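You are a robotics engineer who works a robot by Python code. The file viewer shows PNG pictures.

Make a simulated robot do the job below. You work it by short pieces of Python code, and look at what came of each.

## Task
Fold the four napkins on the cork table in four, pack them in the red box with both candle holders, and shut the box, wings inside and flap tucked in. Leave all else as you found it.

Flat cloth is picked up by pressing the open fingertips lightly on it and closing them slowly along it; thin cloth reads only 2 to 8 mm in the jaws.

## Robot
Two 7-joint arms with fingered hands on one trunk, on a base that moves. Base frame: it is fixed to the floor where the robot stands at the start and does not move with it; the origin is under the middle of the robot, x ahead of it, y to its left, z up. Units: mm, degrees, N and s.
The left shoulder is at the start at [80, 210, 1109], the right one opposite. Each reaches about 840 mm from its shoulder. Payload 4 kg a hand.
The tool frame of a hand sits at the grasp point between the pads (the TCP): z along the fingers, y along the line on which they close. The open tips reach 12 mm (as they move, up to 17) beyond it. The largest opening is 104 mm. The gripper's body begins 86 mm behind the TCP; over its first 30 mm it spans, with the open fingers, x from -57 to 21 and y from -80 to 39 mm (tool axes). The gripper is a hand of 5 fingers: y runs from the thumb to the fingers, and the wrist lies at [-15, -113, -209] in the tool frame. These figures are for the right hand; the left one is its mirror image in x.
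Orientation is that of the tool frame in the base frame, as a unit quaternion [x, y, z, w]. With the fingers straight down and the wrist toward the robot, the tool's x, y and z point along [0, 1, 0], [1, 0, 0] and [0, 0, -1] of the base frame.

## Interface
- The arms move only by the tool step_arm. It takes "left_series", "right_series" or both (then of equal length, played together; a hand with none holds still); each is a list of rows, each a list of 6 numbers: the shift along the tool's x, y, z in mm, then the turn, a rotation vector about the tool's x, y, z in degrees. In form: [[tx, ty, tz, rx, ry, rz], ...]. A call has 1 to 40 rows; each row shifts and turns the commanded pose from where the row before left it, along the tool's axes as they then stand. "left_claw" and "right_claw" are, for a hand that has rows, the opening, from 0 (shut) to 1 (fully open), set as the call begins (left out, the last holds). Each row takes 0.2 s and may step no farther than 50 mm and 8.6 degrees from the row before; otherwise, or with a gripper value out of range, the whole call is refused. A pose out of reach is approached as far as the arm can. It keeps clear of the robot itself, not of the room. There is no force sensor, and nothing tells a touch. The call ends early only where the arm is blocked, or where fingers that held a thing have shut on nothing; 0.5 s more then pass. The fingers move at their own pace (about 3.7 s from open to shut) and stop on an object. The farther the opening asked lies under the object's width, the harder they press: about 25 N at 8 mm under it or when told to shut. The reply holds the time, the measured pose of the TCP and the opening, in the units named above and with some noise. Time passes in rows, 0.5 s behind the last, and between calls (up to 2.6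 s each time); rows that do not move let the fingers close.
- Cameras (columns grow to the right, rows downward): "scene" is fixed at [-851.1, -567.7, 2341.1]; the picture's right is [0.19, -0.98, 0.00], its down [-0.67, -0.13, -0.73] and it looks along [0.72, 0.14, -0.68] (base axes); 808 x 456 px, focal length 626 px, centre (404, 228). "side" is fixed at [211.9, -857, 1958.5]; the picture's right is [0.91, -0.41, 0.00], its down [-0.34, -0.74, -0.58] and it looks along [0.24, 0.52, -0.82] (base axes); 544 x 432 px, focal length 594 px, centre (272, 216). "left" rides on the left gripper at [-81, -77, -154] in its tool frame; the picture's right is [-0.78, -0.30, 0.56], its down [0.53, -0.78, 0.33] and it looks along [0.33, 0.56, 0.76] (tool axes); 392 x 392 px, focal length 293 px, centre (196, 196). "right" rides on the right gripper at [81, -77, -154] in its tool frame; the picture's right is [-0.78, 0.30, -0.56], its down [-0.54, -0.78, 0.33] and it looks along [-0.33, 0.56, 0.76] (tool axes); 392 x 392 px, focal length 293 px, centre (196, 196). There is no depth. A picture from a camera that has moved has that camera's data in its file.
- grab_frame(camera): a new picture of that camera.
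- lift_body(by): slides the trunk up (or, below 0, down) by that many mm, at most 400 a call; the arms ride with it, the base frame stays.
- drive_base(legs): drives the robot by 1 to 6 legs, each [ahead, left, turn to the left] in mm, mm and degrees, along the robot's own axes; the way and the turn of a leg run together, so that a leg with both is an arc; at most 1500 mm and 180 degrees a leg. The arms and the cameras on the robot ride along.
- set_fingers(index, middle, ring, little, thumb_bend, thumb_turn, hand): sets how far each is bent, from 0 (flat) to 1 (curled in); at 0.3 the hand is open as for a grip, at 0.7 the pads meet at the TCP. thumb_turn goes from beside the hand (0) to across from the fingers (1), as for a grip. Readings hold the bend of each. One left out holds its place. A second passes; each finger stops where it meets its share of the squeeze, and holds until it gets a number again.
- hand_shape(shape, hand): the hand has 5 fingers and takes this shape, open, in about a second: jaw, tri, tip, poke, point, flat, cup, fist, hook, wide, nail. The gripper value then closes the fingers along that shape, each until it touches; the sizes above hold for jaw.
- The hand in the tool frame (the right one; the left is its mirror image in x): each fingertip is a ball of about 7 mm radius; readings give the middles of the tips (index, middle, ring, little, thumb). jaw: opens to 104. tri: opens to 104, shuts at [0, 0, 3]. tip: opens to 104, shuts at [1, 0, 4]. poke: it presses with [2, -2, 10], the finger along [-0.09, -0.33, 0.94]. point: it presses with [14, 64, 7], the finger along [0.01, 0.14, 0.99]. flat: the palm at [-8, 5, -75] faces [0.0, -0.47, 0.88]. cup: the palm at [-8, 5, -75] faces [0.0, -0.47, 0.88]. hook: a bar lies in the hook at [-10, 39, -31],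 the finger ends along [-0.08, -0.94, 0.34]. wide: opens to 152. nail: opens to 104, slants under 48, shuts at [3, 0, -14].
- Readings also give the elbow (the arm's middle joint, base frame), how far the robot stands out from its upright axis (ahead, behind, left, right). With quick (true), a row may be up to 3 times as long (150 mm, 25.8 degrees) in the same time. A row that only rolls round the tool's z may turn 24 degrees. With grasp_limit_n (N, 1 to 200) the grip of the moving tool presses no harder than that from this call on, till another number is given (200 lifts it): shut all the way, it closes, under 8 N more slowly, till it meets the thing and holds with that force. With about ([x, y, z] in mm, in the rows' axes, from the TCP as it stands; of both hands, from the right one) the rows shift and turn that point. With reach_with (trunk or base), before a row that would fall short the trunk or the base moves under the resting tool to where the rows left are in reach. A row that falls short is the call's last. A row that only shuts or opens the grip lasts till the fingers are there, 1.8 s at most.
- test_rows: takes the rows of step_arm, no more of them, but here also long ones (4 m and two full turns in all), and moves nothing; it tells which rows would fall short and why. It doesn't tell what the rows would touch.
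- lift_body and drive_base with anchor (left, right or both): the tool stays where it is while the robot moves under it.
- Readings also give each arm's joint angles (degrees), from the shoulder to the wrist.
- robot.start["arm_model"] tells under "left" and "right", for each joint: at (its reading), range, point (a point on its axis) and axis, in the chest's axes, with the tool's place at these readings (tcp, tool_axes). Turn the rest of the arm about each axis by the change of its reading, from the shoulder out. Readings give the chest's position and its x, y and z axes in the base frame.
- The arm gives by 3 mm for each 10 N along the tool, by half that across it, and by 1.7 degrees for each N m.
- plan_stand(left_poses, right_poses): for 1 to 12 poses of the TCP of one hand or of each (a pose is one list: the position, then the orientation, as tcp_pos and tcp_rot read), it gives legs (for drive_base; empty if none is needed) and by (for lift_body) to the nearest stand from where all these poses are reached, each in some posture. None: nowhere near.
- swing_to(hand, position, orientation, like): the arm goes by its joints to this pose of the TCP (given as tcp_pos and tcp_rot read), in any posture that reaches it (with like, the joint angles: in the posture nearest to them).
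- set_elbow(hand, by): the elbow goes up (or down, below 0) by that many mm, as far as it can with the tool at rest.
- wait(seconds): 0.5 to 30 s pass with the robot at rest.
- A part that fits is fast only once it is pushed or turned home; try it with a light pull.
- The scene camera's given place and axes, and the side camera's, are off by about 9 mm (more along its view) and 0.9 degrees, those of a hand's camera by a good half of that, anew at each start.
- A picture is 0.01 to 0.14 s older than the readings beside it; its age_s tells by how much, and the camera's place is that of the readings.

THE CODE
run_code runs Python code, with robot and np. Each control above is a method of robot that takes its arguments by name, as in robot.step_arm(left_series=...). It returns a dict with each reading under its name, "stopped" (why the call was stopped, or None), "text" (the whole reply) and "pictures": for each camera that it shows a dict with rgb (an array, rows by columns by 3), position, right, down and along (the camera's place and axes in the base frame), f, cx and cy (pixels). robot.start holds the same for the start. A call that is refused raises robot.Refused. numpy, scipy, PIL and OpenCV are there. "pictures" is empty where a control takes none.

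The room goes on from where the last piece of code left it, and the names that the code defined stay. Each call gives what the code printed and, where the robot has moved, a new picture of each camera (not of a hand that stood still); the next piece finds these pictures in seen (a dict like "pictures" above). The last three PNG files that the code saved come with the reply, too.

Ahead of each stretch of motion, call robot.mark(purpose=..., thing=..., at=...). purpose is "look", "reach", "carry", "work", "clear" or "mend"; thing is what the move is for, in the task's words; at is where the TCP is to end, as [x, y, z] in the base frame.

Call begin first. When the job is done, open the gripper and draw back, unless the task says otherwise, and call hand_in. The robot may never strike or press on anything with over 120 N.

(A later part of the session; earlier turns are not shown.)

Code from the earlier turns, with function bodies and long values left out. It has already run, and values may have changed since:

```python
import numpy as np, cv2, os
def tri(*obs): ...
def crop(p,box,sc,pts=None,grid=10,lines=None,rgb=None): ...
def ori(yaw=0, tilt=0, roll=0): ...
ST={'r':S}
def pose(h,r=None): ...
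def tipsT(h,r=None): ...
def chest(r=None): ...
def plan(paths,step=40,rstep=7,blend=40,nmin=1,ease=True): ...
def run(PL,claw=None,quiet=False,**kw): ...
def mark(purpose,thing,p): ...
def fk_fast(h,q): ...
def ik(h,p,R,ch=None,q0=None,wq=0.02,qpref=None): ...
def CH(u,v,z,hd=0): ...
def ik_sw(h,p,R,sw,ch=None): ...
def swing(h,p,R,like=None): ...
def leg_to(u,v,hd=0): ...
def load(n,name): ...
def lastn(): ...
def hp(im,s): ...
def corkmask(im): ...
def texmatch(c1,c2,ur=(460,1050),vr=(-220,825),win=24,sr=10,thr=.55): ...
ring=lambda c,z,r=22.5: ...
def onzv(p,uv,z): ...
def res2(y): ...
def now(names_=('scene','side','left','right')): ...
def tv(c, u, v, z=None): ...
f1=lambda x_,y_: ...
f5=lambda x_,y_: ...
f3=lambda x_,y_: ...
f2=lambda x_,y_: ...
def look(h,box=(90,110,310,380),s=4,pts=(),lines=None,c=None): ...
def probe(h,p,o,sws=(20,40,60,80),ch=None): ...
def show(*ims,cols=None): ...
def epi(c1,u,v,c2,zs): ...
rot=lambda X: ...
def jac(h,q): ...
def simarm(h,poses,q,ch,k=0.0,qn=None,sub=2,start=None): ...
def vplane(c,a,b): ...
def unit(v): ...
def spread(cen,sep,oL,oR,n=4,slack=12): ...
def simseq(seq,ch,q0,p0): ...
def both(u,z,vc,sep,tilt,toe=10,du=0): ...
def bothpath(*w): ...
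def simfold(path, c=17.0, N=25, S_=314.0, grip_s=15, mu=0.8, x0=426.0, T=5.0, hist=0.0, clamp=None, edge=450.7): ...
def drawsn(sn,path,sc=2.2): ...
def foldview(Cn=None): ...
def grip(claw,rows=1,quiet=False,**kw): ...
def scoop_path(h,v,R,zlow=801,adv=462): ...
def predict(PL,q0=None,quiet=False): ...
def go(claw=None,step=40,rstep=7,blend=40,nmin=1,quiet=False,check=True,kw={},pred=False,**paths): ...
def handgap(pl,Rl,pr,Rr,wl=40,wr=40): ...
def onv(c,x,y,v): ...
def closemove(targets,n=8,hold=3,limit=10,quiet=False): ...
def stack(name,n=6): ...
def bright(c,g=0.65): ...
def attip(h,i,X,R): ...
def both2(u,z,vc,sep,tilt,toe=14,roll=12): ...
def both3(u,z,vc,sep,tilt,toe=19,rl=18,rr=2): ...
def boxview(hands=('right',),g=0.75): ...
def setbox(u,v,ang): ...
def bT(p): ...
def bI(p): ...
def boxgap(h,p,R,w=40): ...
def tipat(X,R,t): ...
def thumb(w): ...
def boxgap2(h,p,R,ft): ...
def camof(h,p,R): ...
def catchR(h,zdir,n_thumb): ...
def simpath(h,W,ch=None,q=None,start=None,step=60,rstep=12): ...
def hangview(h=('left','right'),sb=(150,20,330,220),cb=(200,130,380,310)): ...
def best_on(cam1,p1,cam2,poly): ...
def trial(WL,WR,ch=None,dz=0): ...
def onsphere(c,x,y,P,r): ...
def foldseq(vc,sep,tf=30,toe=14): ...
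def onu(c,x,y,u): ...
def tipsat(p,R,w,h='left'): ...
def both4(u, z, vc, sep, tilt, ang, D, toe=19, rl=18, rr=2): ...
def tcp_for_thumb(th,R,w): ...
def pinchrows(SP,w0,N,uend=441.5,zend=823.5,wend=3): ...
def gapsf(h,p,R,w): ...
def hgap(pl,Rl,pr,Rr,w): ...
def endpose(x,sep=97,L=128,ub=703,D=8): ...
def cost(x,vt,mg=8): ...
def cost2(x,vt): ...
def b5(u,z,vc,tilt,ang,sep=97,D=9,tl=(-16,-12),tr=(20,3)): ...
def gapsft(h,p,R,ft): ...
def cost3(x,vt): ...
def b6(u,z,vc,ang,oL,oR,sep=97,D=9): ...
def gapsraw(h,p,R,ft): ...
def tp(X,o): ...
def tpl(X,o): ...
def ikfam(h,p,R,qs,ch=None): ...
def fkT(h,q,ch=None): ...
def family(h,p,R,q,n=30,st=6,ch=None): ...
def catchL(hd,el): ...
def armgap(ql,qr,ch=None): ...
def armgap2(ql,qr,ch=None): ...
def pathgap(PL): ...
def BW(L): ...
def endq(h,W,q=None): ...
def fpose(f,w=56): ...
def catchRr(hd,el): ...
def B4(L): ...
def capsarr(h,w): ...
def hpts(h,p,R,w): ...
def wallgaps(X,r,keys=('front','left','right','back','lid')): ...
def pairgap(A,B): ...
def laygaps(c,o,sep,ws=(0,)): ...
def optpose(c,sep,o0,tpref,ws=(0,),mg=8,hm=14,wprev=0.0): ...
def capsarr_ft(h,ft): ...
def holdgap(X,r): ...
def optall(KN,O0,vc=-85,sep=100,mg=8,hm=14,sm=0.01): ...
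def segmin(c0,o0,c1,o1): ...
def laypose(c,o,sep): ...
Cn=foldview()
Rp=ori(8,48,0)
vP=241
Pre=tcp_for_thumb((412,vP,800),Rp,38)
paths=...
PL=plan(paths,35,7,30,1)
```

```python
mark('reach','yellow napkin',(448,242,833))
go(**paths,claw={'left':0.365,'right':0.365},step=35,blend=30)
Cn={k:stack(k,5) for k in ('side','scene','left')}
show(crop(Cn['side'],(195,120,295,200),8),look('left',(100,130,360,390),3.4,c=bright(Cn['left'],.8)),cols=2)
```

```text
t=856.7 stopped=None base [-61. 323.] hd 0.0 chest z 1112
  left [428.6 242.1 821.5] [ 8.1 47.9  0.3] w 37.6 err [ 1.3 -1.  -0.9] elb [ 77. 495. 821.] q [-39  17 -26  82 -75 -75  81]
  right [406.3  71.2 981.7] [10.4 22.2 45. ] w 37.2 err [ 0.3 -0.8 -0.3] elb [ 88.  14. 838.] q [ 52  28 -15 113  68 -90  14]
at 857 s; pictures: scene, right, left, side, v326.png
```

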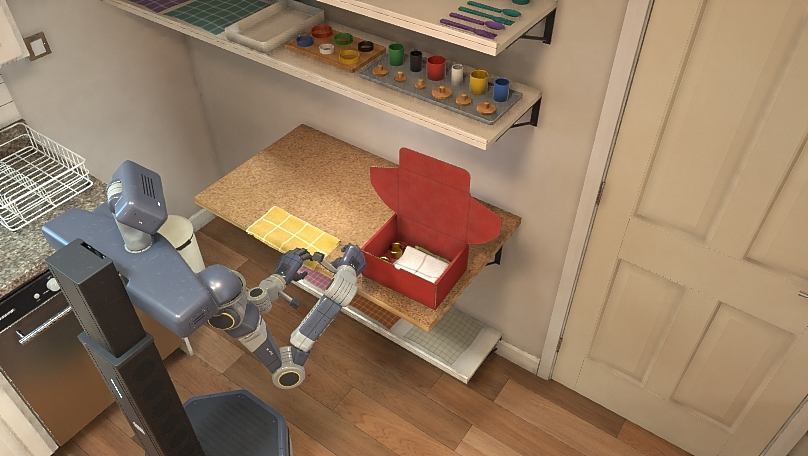

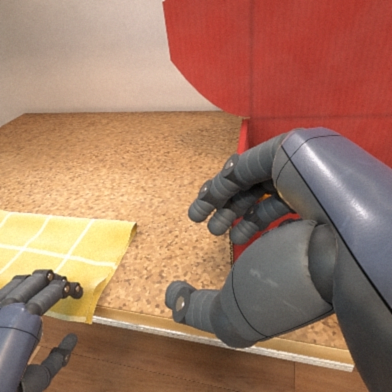

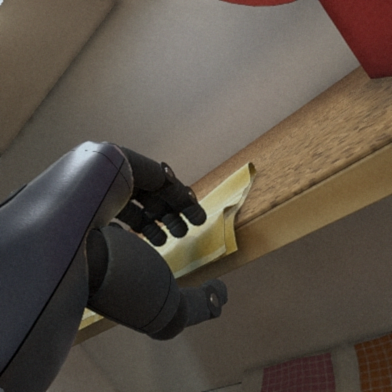

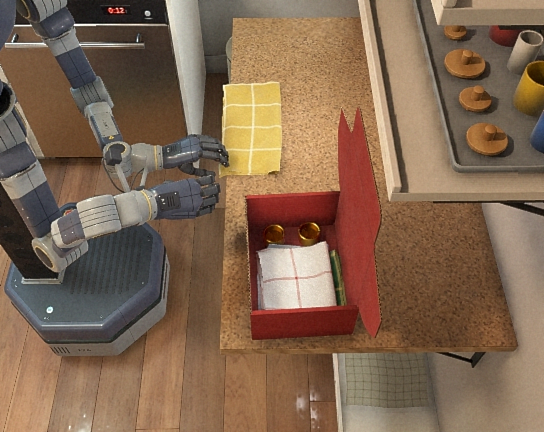

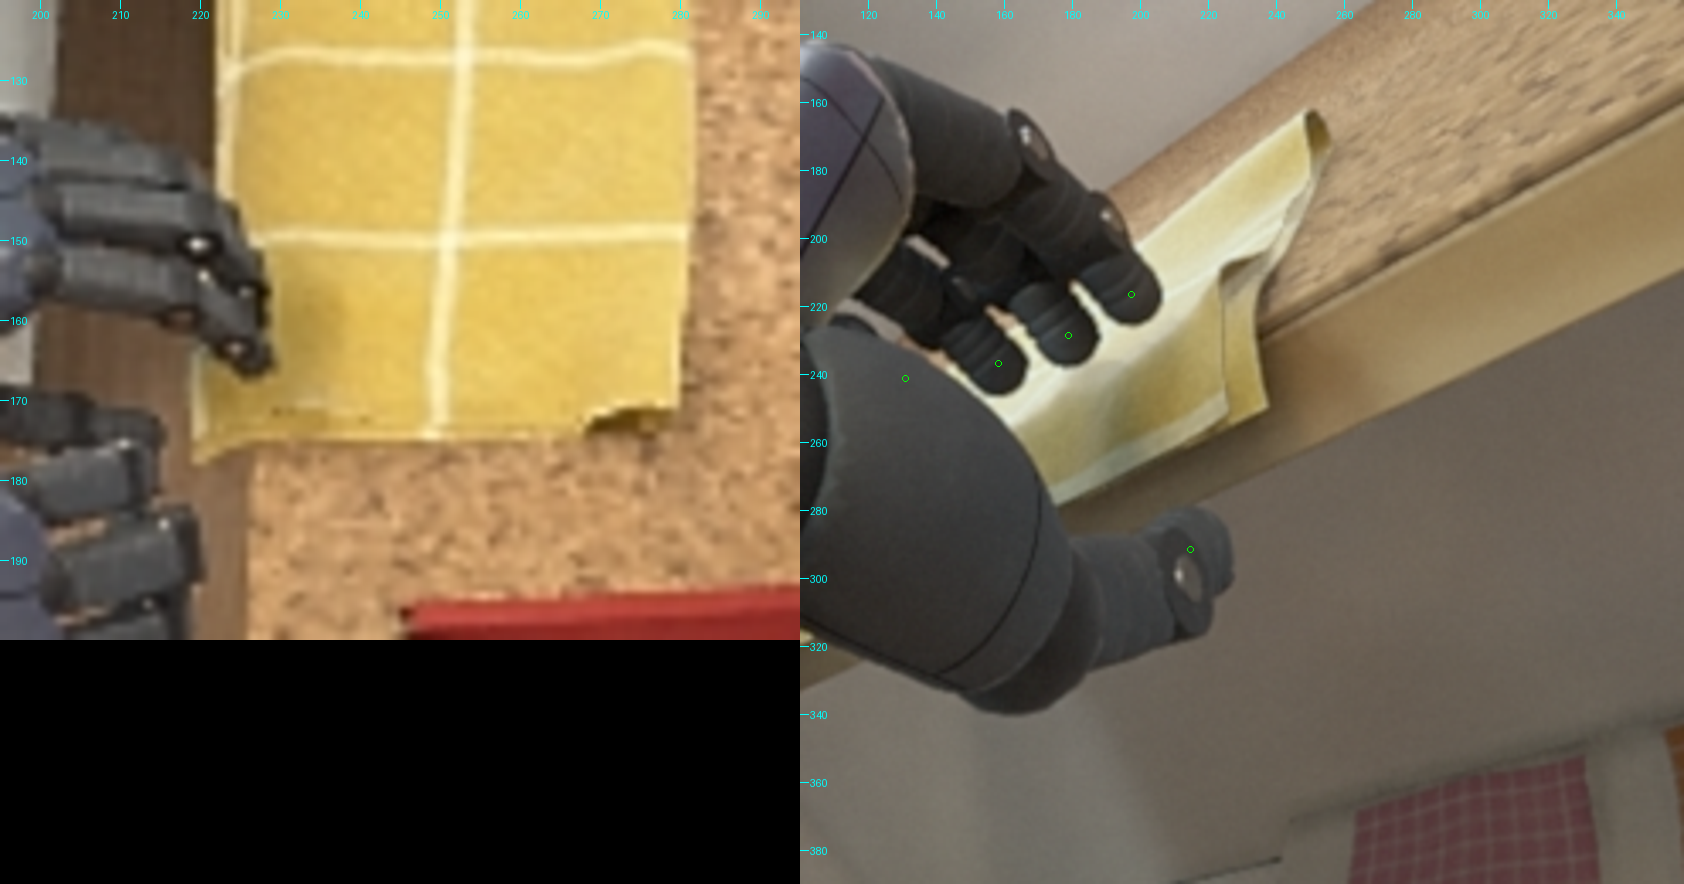

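```python
print('lower',tri((Cn['left'],237.5,250),(Cn['side'],219.3,178)),'top',tri((Cn['left'],226,251),(Cn['side'],219,175)))
print(tipsT('left').round(1))
vP=242
go(left=[(tcp_for_thumb((440.5,vP,800),Rp,38),Rp),(tcp_for_thumb((440.8,vP,816),Rp,38),Rp)],step=[12,8],blend=2)
print(tipsT('left').round(1))
Cn={k:stack(k,5) for k in ('right','left')}
show(look('right',(0,190,190,380),4.6,c=bright(Cn['right'],1)),look('left',(100,130,360,390),3.4,c=bright(Cn['left'],.8)),cols=2)
```

```text
lower (array([431.9, 220. , 809.9]), [0.2, 0.2]) top (array([431.2, 226.6, 813.1]), [0.0, 0.0])
[[449.9 238.9 837.9]
 [447.3 255.7 838. ]
 [443.2 271.7 841.8]
 [432.8 285.1 851.4]
 [413.6 239.8 800.1]]
t=858.4 stopped=None base [-61. 323.] hd 0.0 chest z 1112
  left [457.3 243.  837.2] [ 8.1 47.9  0.3] w 37.6 err [ 1.2 -1.2 -1.2] elb [ 91. 486. 825.] q [-38  21 -25  81 -73 -72  78]
  right [406.2  71.8 982. ] [10.4 22.2 45. ] w 37.2 err [ 0.2 -0.2  0. ] elb [ 88.  14. 838.] q [ 52  28 -15 113  68 -90  14]
[[478.6 239.8 853.6]
 [476.  256.6 853.7]
 [471.9 272.5 857.5]
 [461.5 285.9 867.1]
 [442.3 240.6 815.8]]
at 858 s; pictures: scene, left, side, v327.png
```

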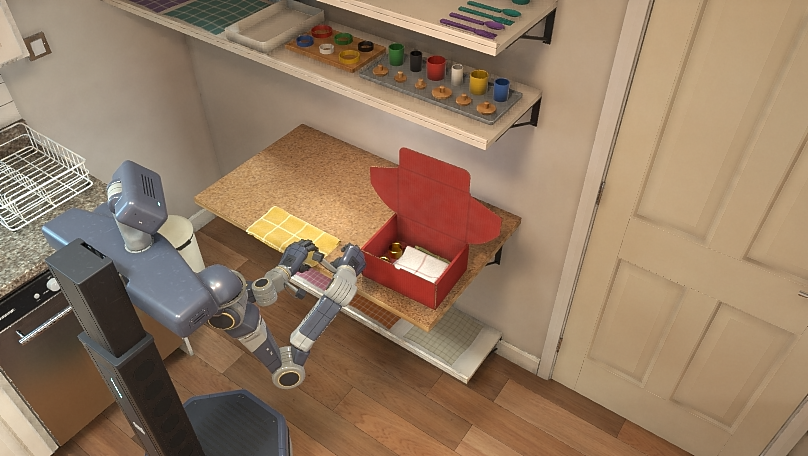

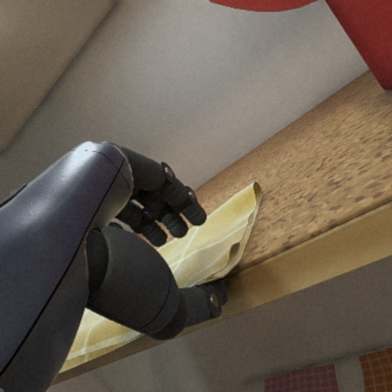

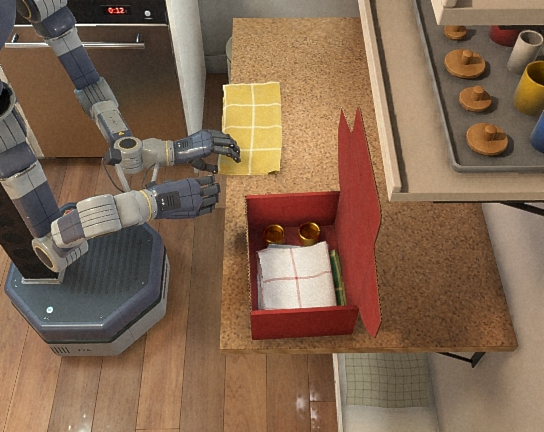

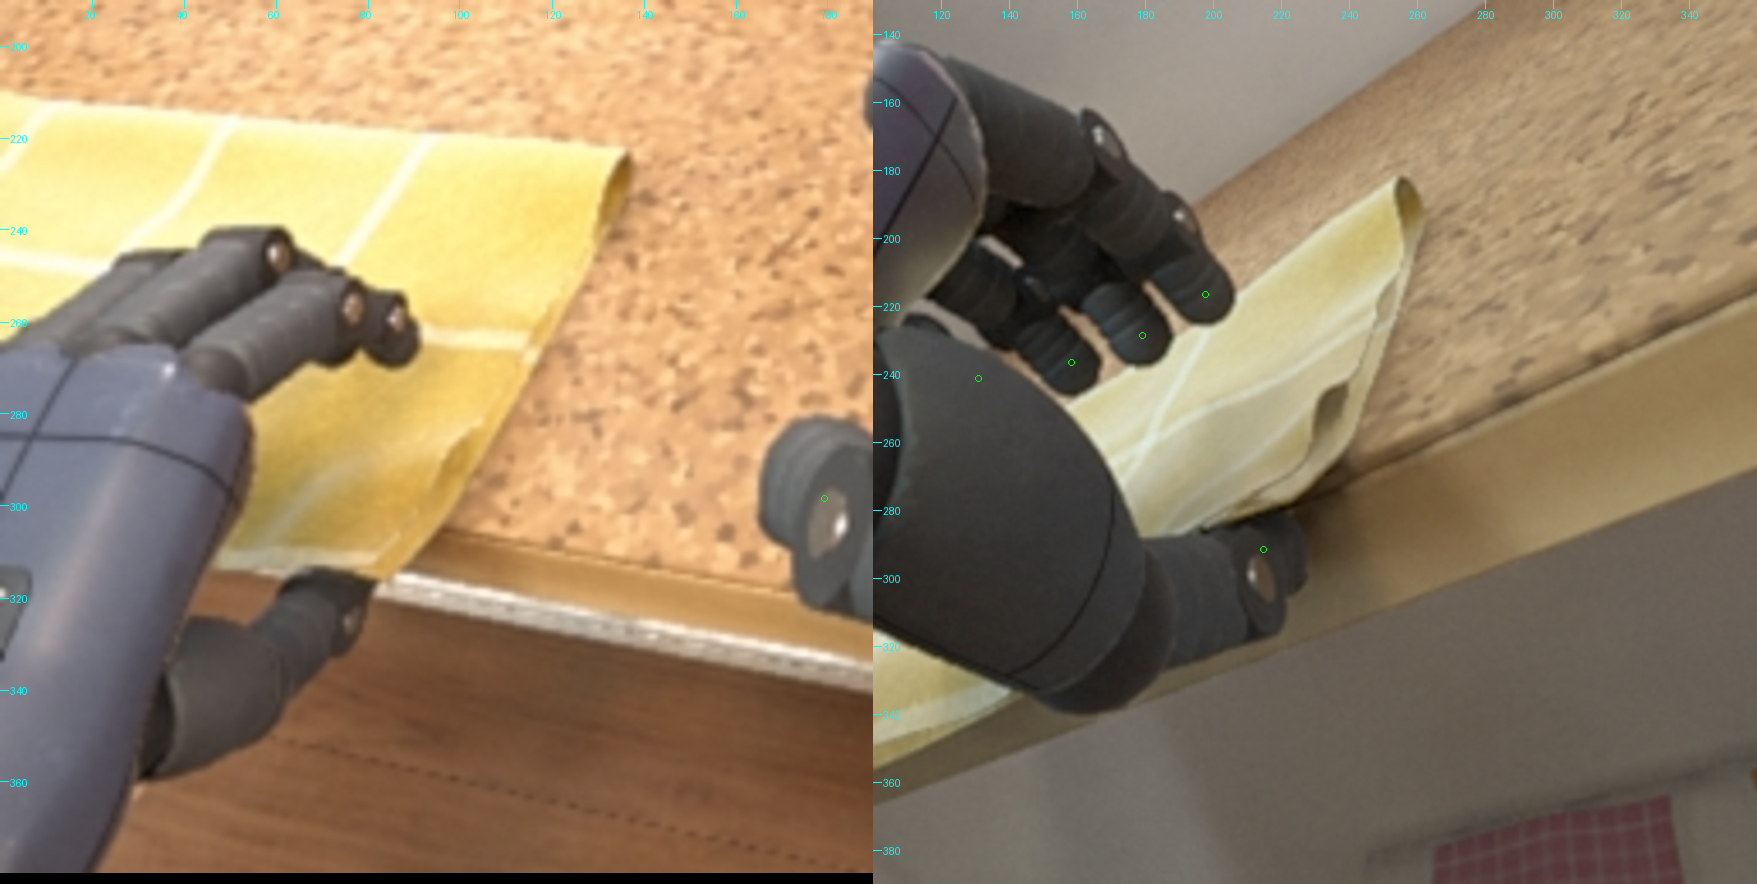

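```python
PL=pinchrows({'left':dict(R=Rp,v=243,uend=440.5)},{'left':38},10,zend=823.5)
run(PL,{'left':0},grasp_limit_n=10)
print(tipsT('left').round(1))
Cn={k:stack(k,5) for k in ('right','left')}
show(look('right',(0,190,190,380),4.6,c=bright(Cn['right'],1)),look('left',(100,130,360,390),3.4,c=bright(Cn['left'],.8)),cols=2)
```

```text
t=860.7 stopped=None base [-61. 323.] hd 0.0 chest z 1112
  left [445.8 242.3 832.2] [ 8.2 48.   0.3] w 0.0 err [ 1.6 -1.3 -0.7] elb [ 85. 490. 823.] q [-38  19 -26  81 -74 -73  79]
  right [406.1  71.9 982. ] [10.4 22.2 45. ] w 37.2 err [ 0.1 -0.1  0. ] elb [ 88.  14. 838.] q [ 52  28 -15 113  68 -90  14]
[[451.2 235.8 831.4]
 [450.3 253.1 831.6]
 [442.5 270.7 830.8]
 [431.1 283.8 841.8]
 [440.9 241.3 822.8]]
at 861 s; pictures: scene, left, side, v328.png
```

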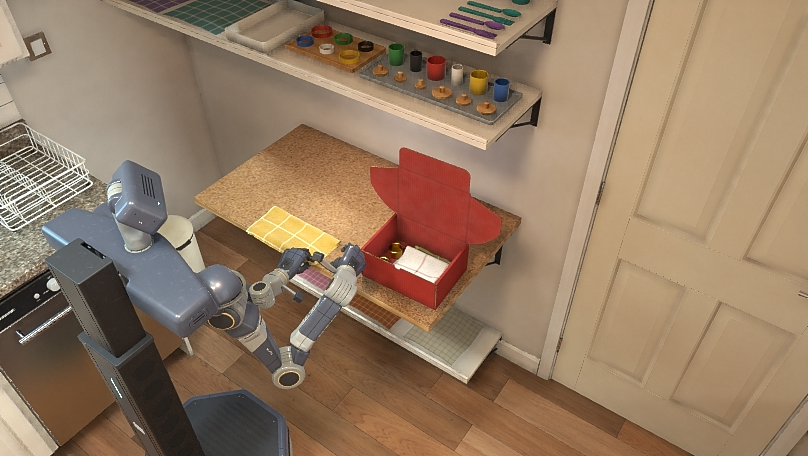

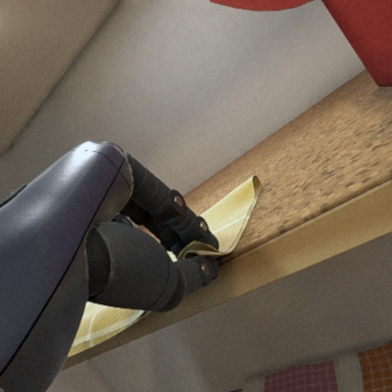

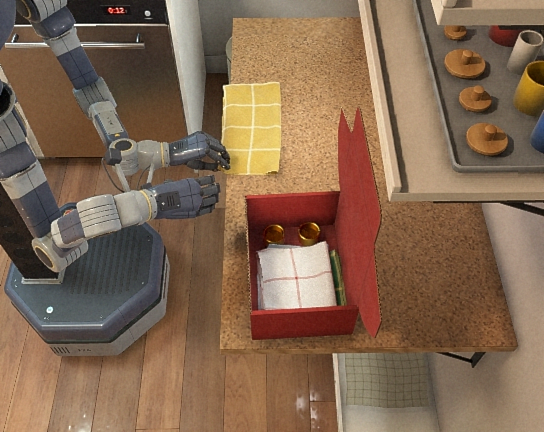

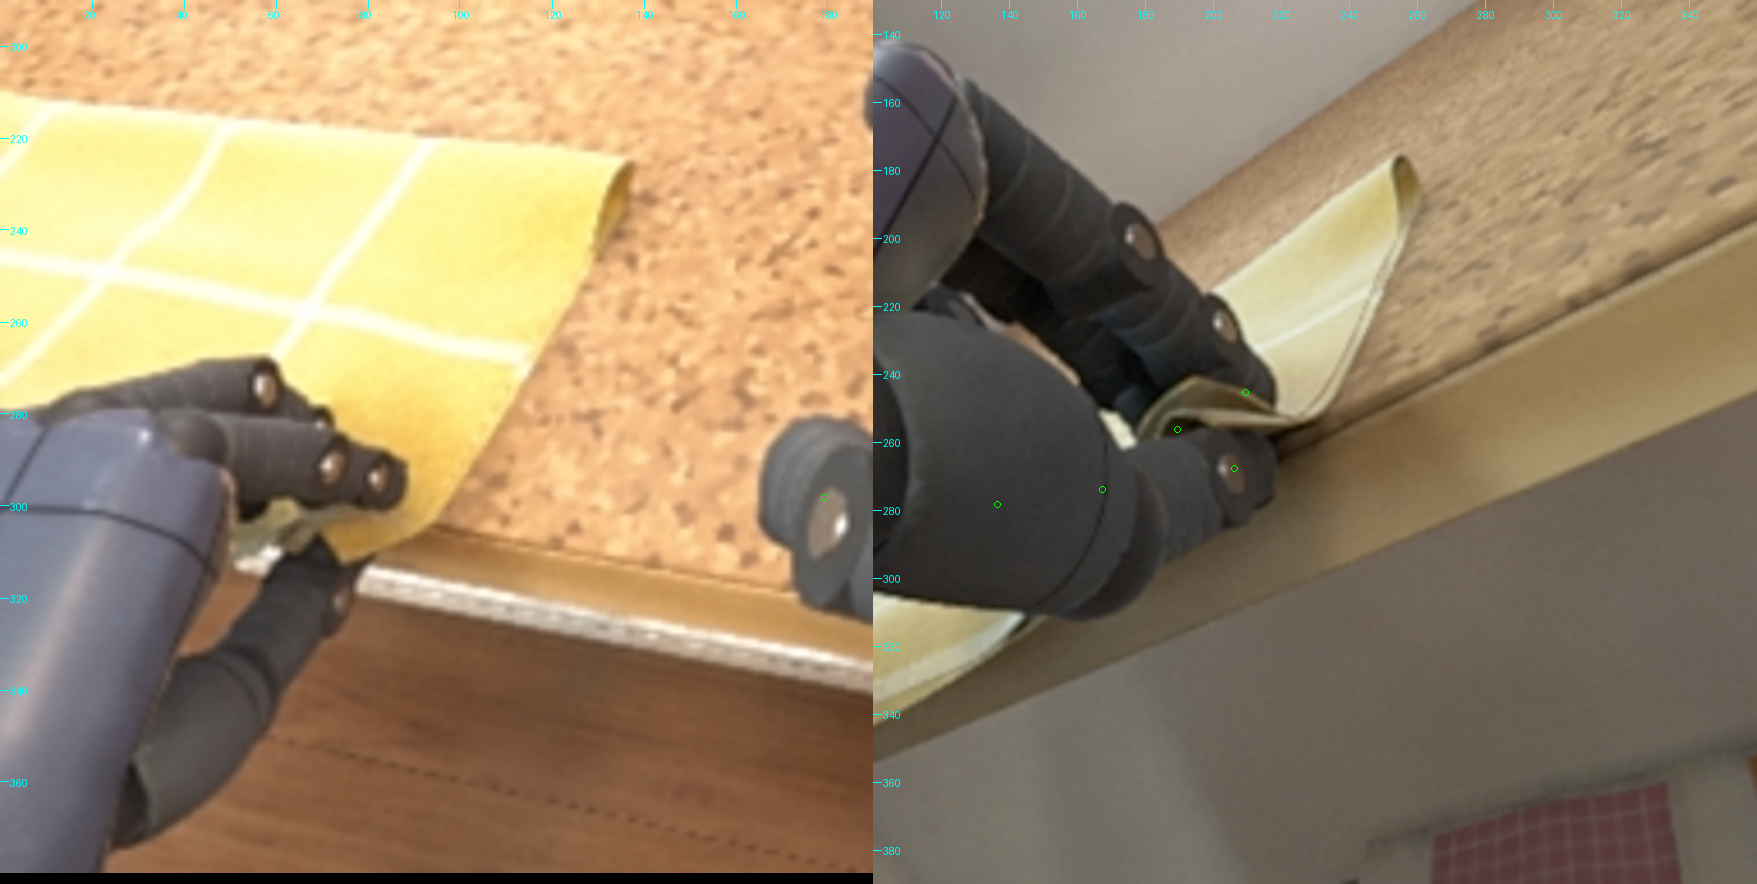

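```python
mark('work','yellow napkin',(480,330,1062))
paths=dict(left=[((450,252,875),ori(6,42,0)),((460,278,945),ori(2,32,0)),((480,328,1062),ori(-4,21,0))],
           right=[((406,76,981),ori(10,22,46)),((405,95,976),ori(8,22,49)),((403,160,962),ori(4,21,57))])
PL=plan(paths,22,7,30,1);predict(PL);pathgap(PL)
go(**paths,step=22,blend=30)
Cn=hangview(sb=(160,30,320,210))
```

```text
pred left q [ -28   57   -5  101  -20 -103   14] elb [230. 424. 933.] counter gap 318 table/box gap 175 margins [ 69  67 122  43  93  12  96] max j6 -72 min j2 20
 pred right q [ 44  11 -20 123  57 -77  24] elb [ 39.  82. 815.] counter gap 726 table/box gap 290 margins [ 55  77 127  24  97  25 148] max j6 -77 min j2 11
[133, 138, 145, 141, 131, 120, 113, 109, 110, 116, 125, 136, 141] worst pair (9, 9)
t=863.8 stopped=None base [-61. 323.] hd 0.0 chest z 1112
  left [ 481.4  326.7 1060.9] [-4.  21.   0.1] w 0.0 err [ 1.4 -1.3 -1.1] elb [230. 424. 932.] q [ -28   57   -6  101  -20 -103   14]
  right [403.4 160.1 961.5] [ 4.3 21.3 57.1] w 37.2 err [ 0.4  0.1 -0.5] elb [ 39.  84. 814.] q [ 44  11 -19 123  57 -77  24]
at 864 s; pictures: scene, right, left, side, v329.png
```

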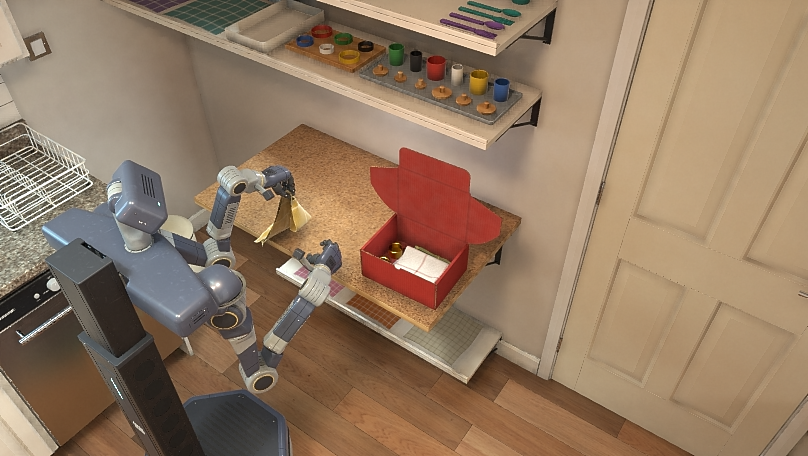

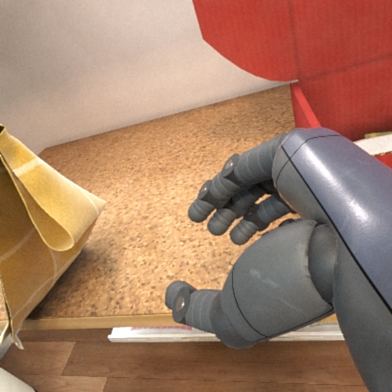

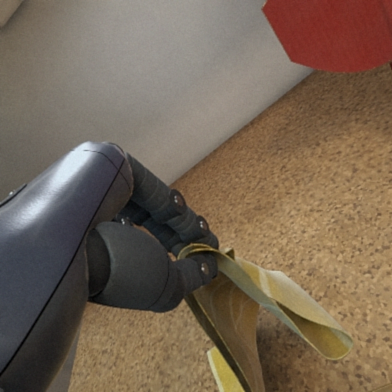

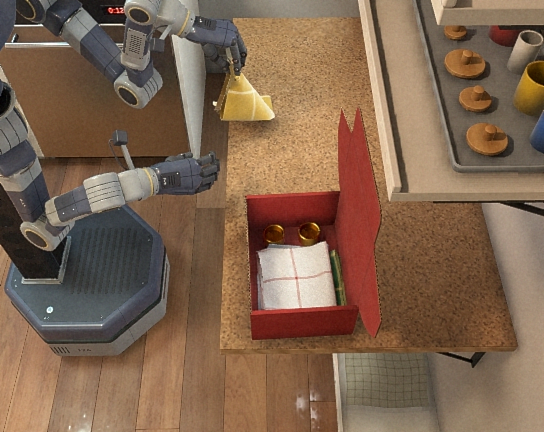

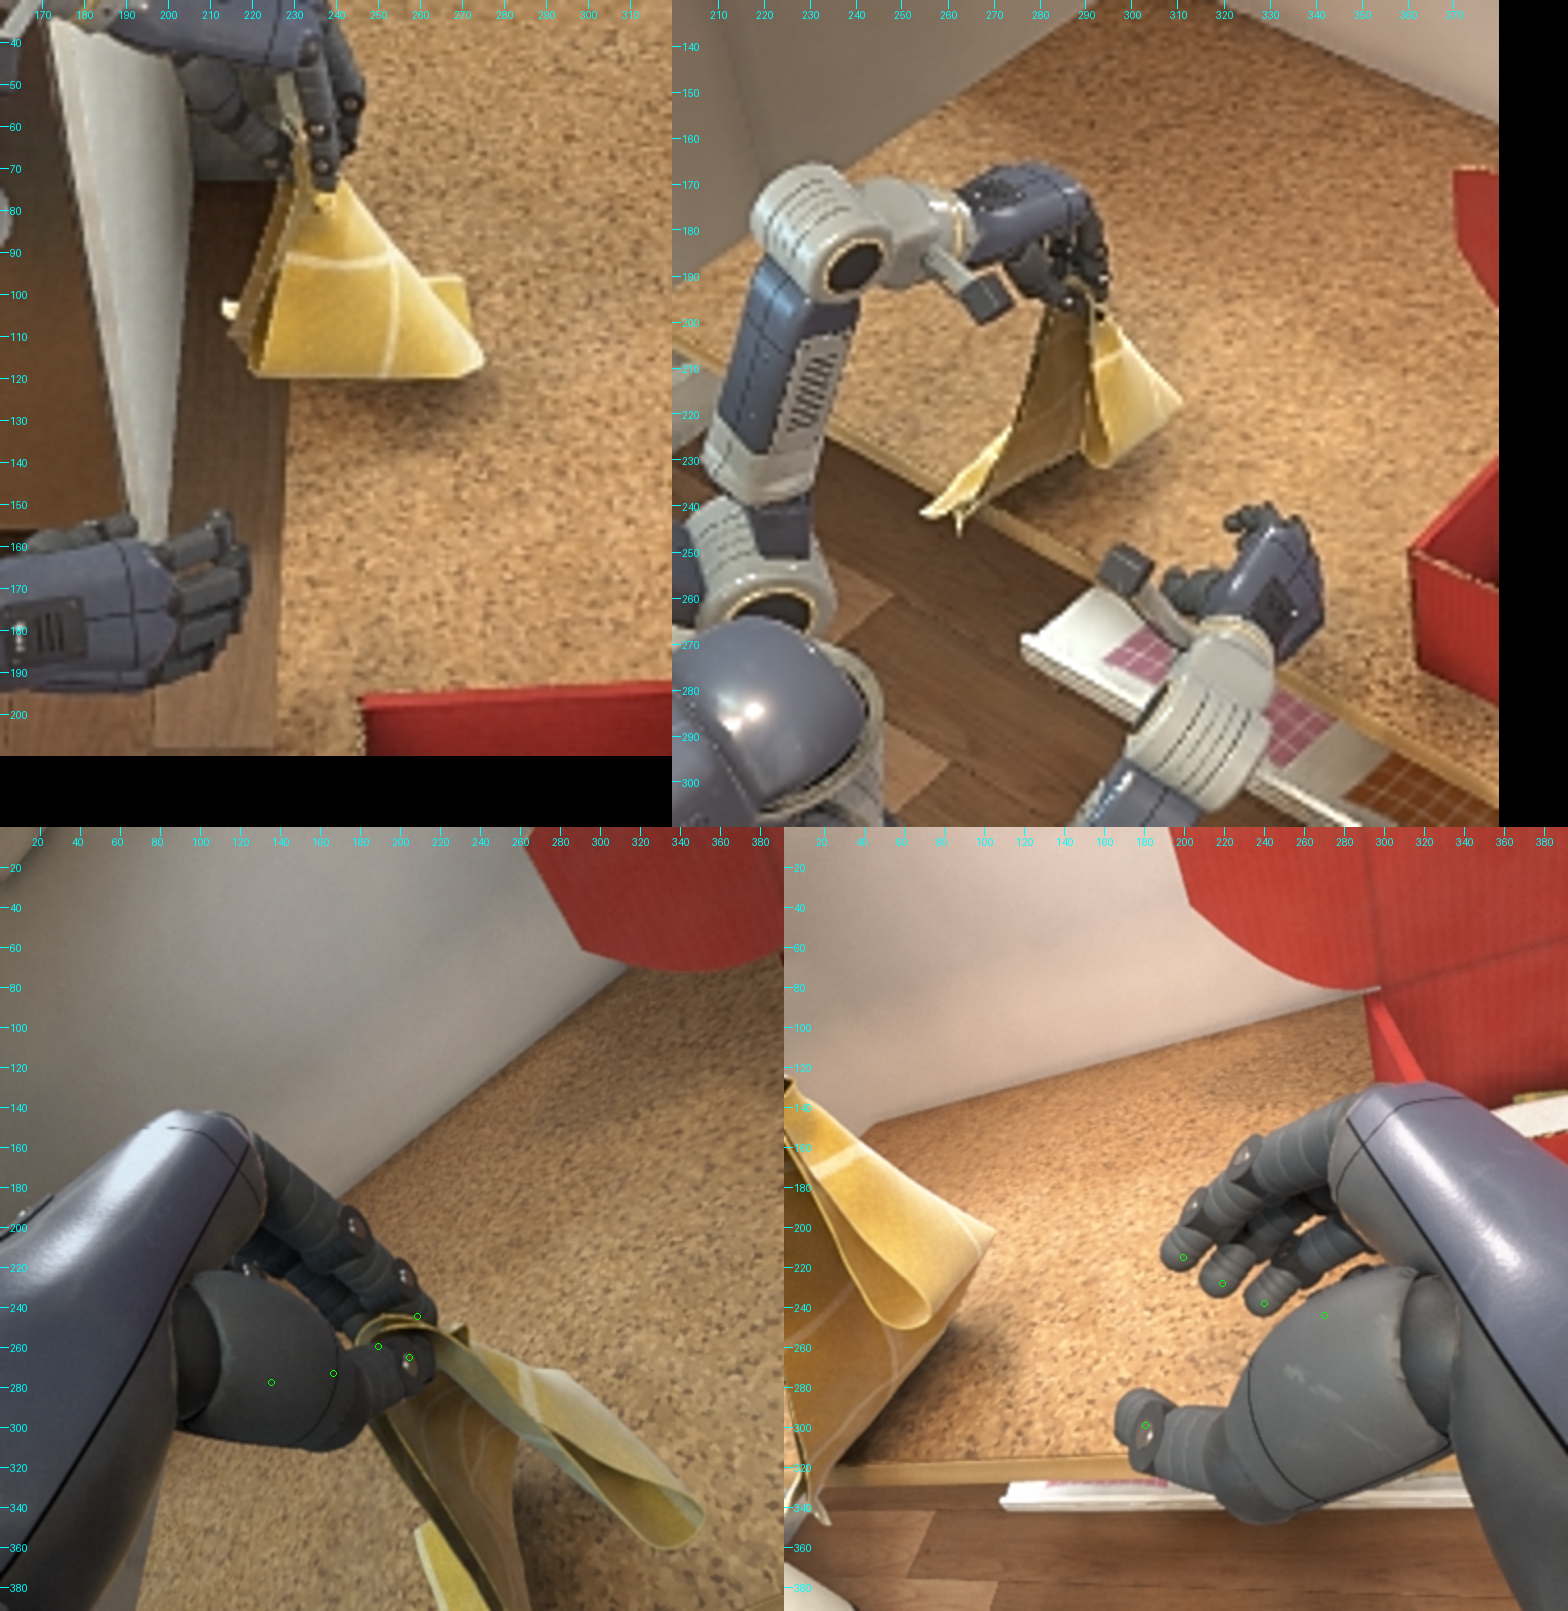

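```python
F=tri((Cn['side'],221,119),(Cn['scene'],294,231.5),(Cn['right'],62,250),(Cn['left'],342,358));print('F_R',F)
print('kink',tri((Cn['side'],275,116),(Cn['scene'],311,217),(Cn['right'],104,203)))
print('stripe end',tri((Cn['side'],228,91.5),(Cn['right'],14,176),(Cn['left'],266,300)))
print('stripe fold',tri((Cn['side'],252,119),(Cn['right'],98,214),(Cn['scene'],309,220)))
print('loop outer',tri((Cn['right'],74,240),(Cn['left'],351,342)),'loop inner',tri((Cn['right'],45,243),(Cn['left'],322,354)))
show(crop(Cn['side'],(205,65,285,130),10),crop(bright(Cn['right'],.9),(0,120,140,280),5.5),crop(bright(Cn['left'],.7),(180,230,370,380),4),cols=3)
```

```text
F_R (array([442.1, 297.6, 939.2]), [2.8, 2.9, 3.5, 2.9])
kink (array([569. , 340.7, 894.1]), [4.1, 5.7, 1.8])
stripe end (array([ 462.5,  312.2, 1010.2]), [1.2, 0.9, 0.9])
stripe fold (array([516.7, 305.2, 924.9]), [2.0, 5.6, 7.1])
loop outer (array([445.3, 286.6, 947. ]), [1.8, 1.8]) loop inner (array([441.1, 308.1, 954.3]), [0.6, 0.6])
scaled 0.854
at 864 s; pictures: v330.png
```

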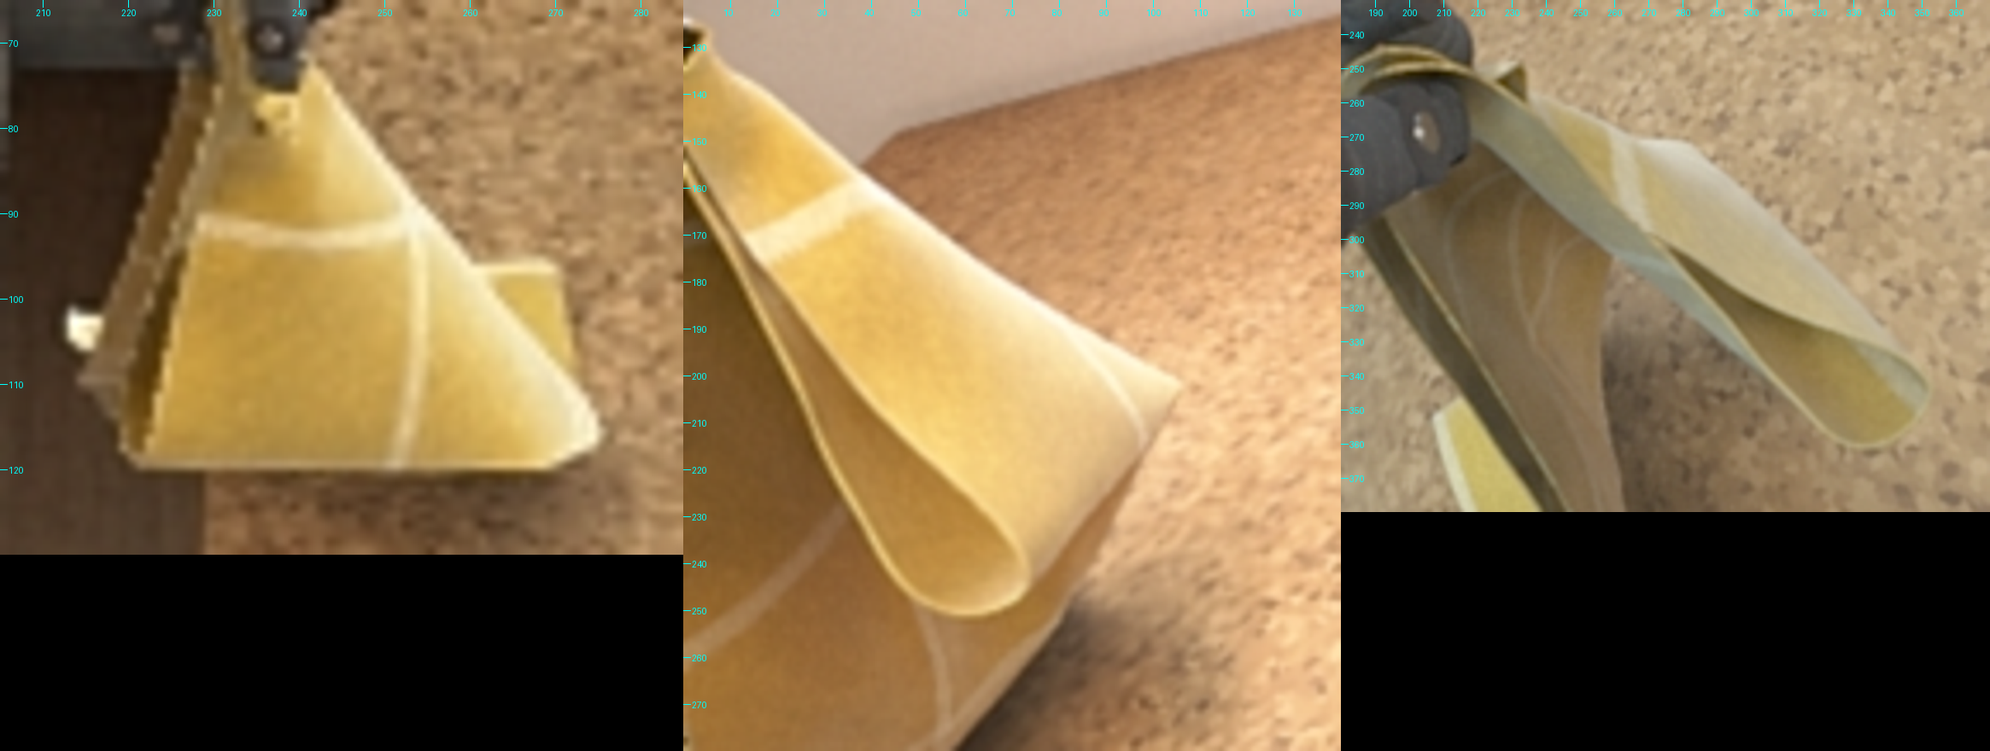

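```python
G=np.array([462,302,948.])
for hd,el in [(44,26),(36,22),(30,22),(25,22)]:
    Rc=catchRr(hd,el);Gr=G-Rc.apply([0,0,3.5]);pre=Gr-55*unit(np.array([0.92,0.35,-0.15]))
    PL=plan(dict(right=[(pre,Rc),(Gr,Rc)]),25,6,20,1)
    o=simarm('right',PL['right'],ST['r']['right_joint angles'],chest())
    print(hd,el,[armgap2(ST['r']['left_joint angles'],a[0])[0] for a in o],o[-1][0].round(),o[-1][1].round(),'j6max',round(max(a[0][5] for a in o)))
```

```text
44 26 [132, 115, 96, 79, 65, 56, 50, 44, 42, 43] [ 10.  17. -46. 118. -24. -71. 106.] [ 89.  87. 822.] j6max -62
36 22 [134, 120, 104, 90, 78, 70, 61, 40, 32, 32, 32] [ 10.  18. -53. 116. -37. -75. 121.] [ 96.  85. 824.] j6max -56
30 22 [135, 121, 106, 93, 82, 73, 68, 45, 25, 18, 15, 10] [  6.  22. -55. 113. -42. -84. 128.] [118.  88. 831.] j6max -56
25 22 [135, 123, 109, 96, 85, 76, 70, 54, 32, 13, 7, -3, -7] [  2.  26. -56. 110. -45. -91. 132.] [136.  94. 838.] j6max -56
at 864 s; pictures: none, as the robot has not moved
```

```python
Rc=catchRr(34,22);Gr=G-Rc.apply([0,0,3.5]);ad=unit(np.array([0.92,0.35,-0.15]))
mark('reach','yellow napkin',Gr)
go(right=[(Gr-62*ad,Rc),(Gr-30*ad,Rc)],claw={'right':0.42},step=[25,16],rstep=6,blend=20)
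Cn={k:stack(k,5) for k in ('side','right','left')}
T=list(tipsat(Gr,Rc,44,'right'))+[G]
show(crop(Cn['side'],(195,65,285,140),8,pts=T),crop(bright(Cn['right'],.9),(60,150,280,370),3.4,pts=T),crop(bright(Cn['left'],.7),(200,230,392,392),3.4,pts=T),cols=3)
```

```text
t=867.4 stopped=None base [-61. 323.] hd 0.0 chest z 1112
  left [ 480.9  326.6 1061.1] [-4.  21.2  0.1] w 0.0 err [ 0.9 -1.4 -0.9] elb [229. 423. 932.] q [ -28   57   -6  101  -20 -103   14]
  right [430.6 289.4 953.9] [-55.5   0.4  68.1] w 42.2 err [-0.9 -0.3  0.1] elb [ 74.  84. 819.] q [ 12  14 -58 121 -42 -78 121]
scaled 0.939
at 867 s; pictures: scene, right, side, v331.png
```

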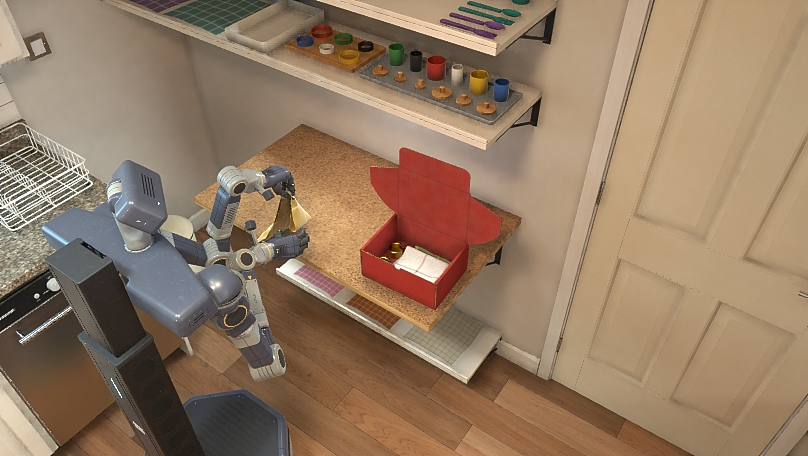

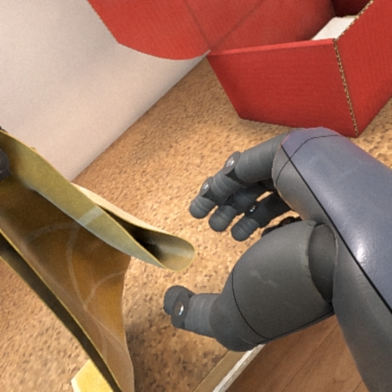

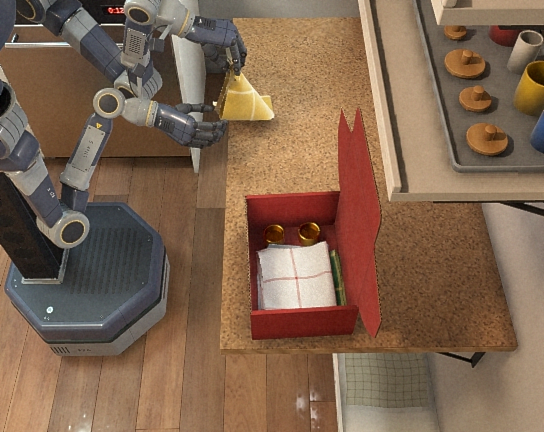

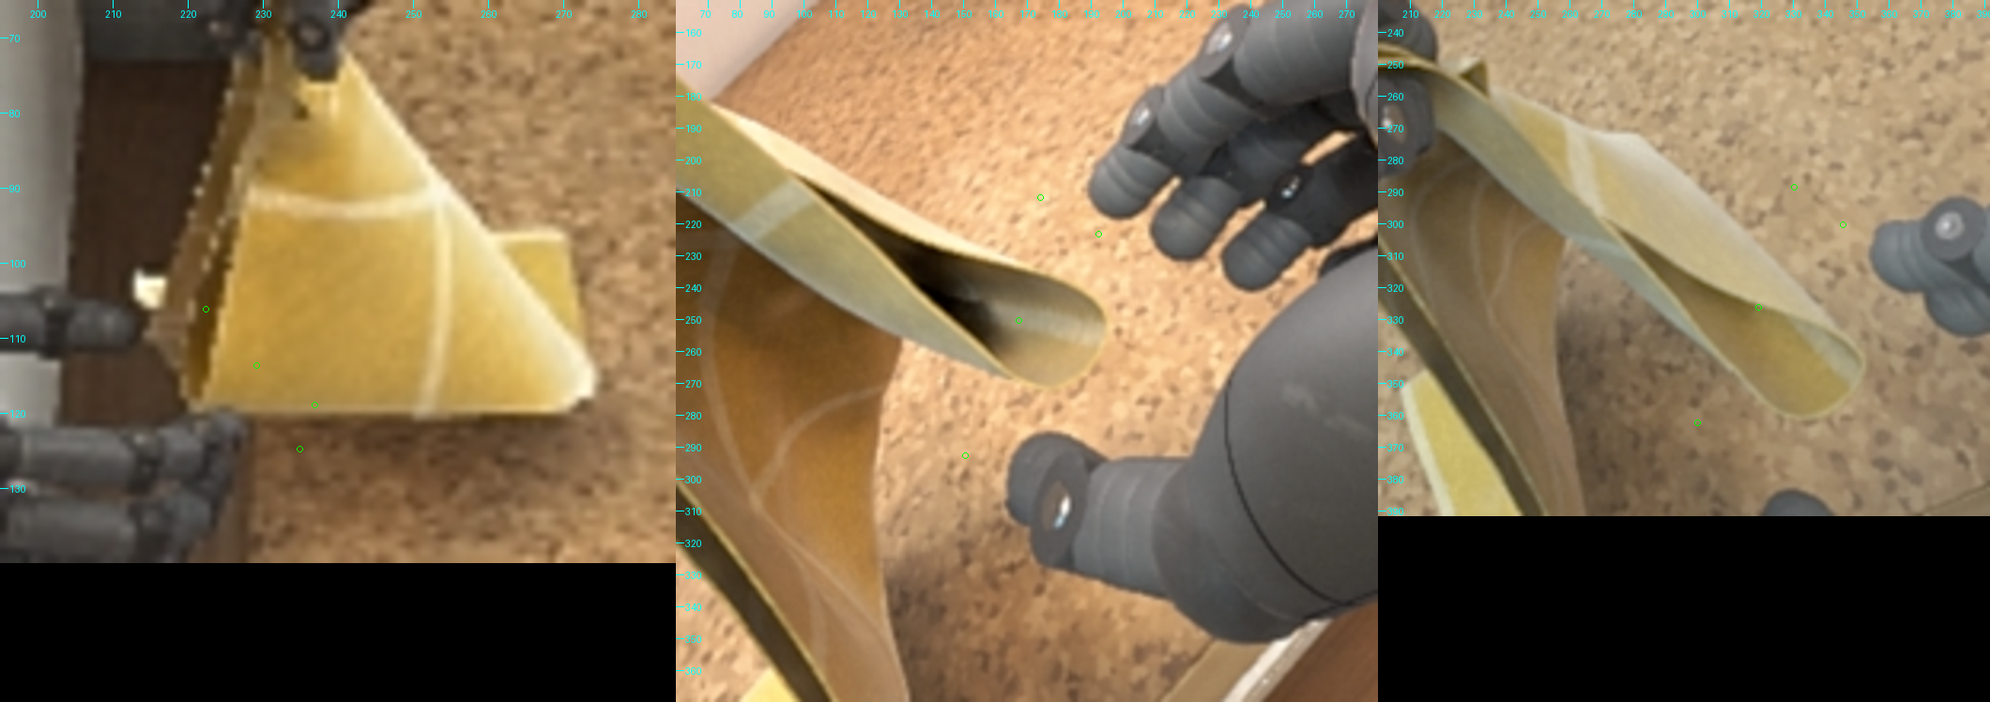

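```python
Gr=Gr+[1,1,1]
go(right=[(Gr,Rc)],step=15,quiet=True)
closemove({'right':(Gr,Rc)},n=7,hold=4,limit=10)
Cn={k:stack(k,5) for k in ('side','right','left')}
show(crop(Cn['side'],(195,65,285,140),8),crop(bright(Cn['right'],.9),(60,150,280,370),3.4),crop(bright(Cn['left'],.7),(200,230,392,392),3.4),cols=3)
print(np.linalg.norm(pose('left')[0]+pose('left')[1].apply([0,-5,3.5])-pose('right')[0]-pose('right')[1].apply([0,-5,3.5])))
```

```text
t=872.7 stopped=None base [-61. 323.] hd 0.0 chest z 1112
  left [ 481.   326.7 1060.9] [-4.  21.2  0.1] w 0.0 err [ 1.  -1.3 -1.1] elb [229. 423. 932.] q [ -28   57   -6  101  -20 -103   14]
  right [459.5 301.  950.1] [-55.5   0.4  68.1] w 0.0 err [-0.8 -0.2 -0.2] elb [106.  83. 827.] q [  9  20 -56 115 -39 -78 124]
scaled 0.939
110.40742321261122
at 873 s; pictures: scene, right, side, v332.png
```

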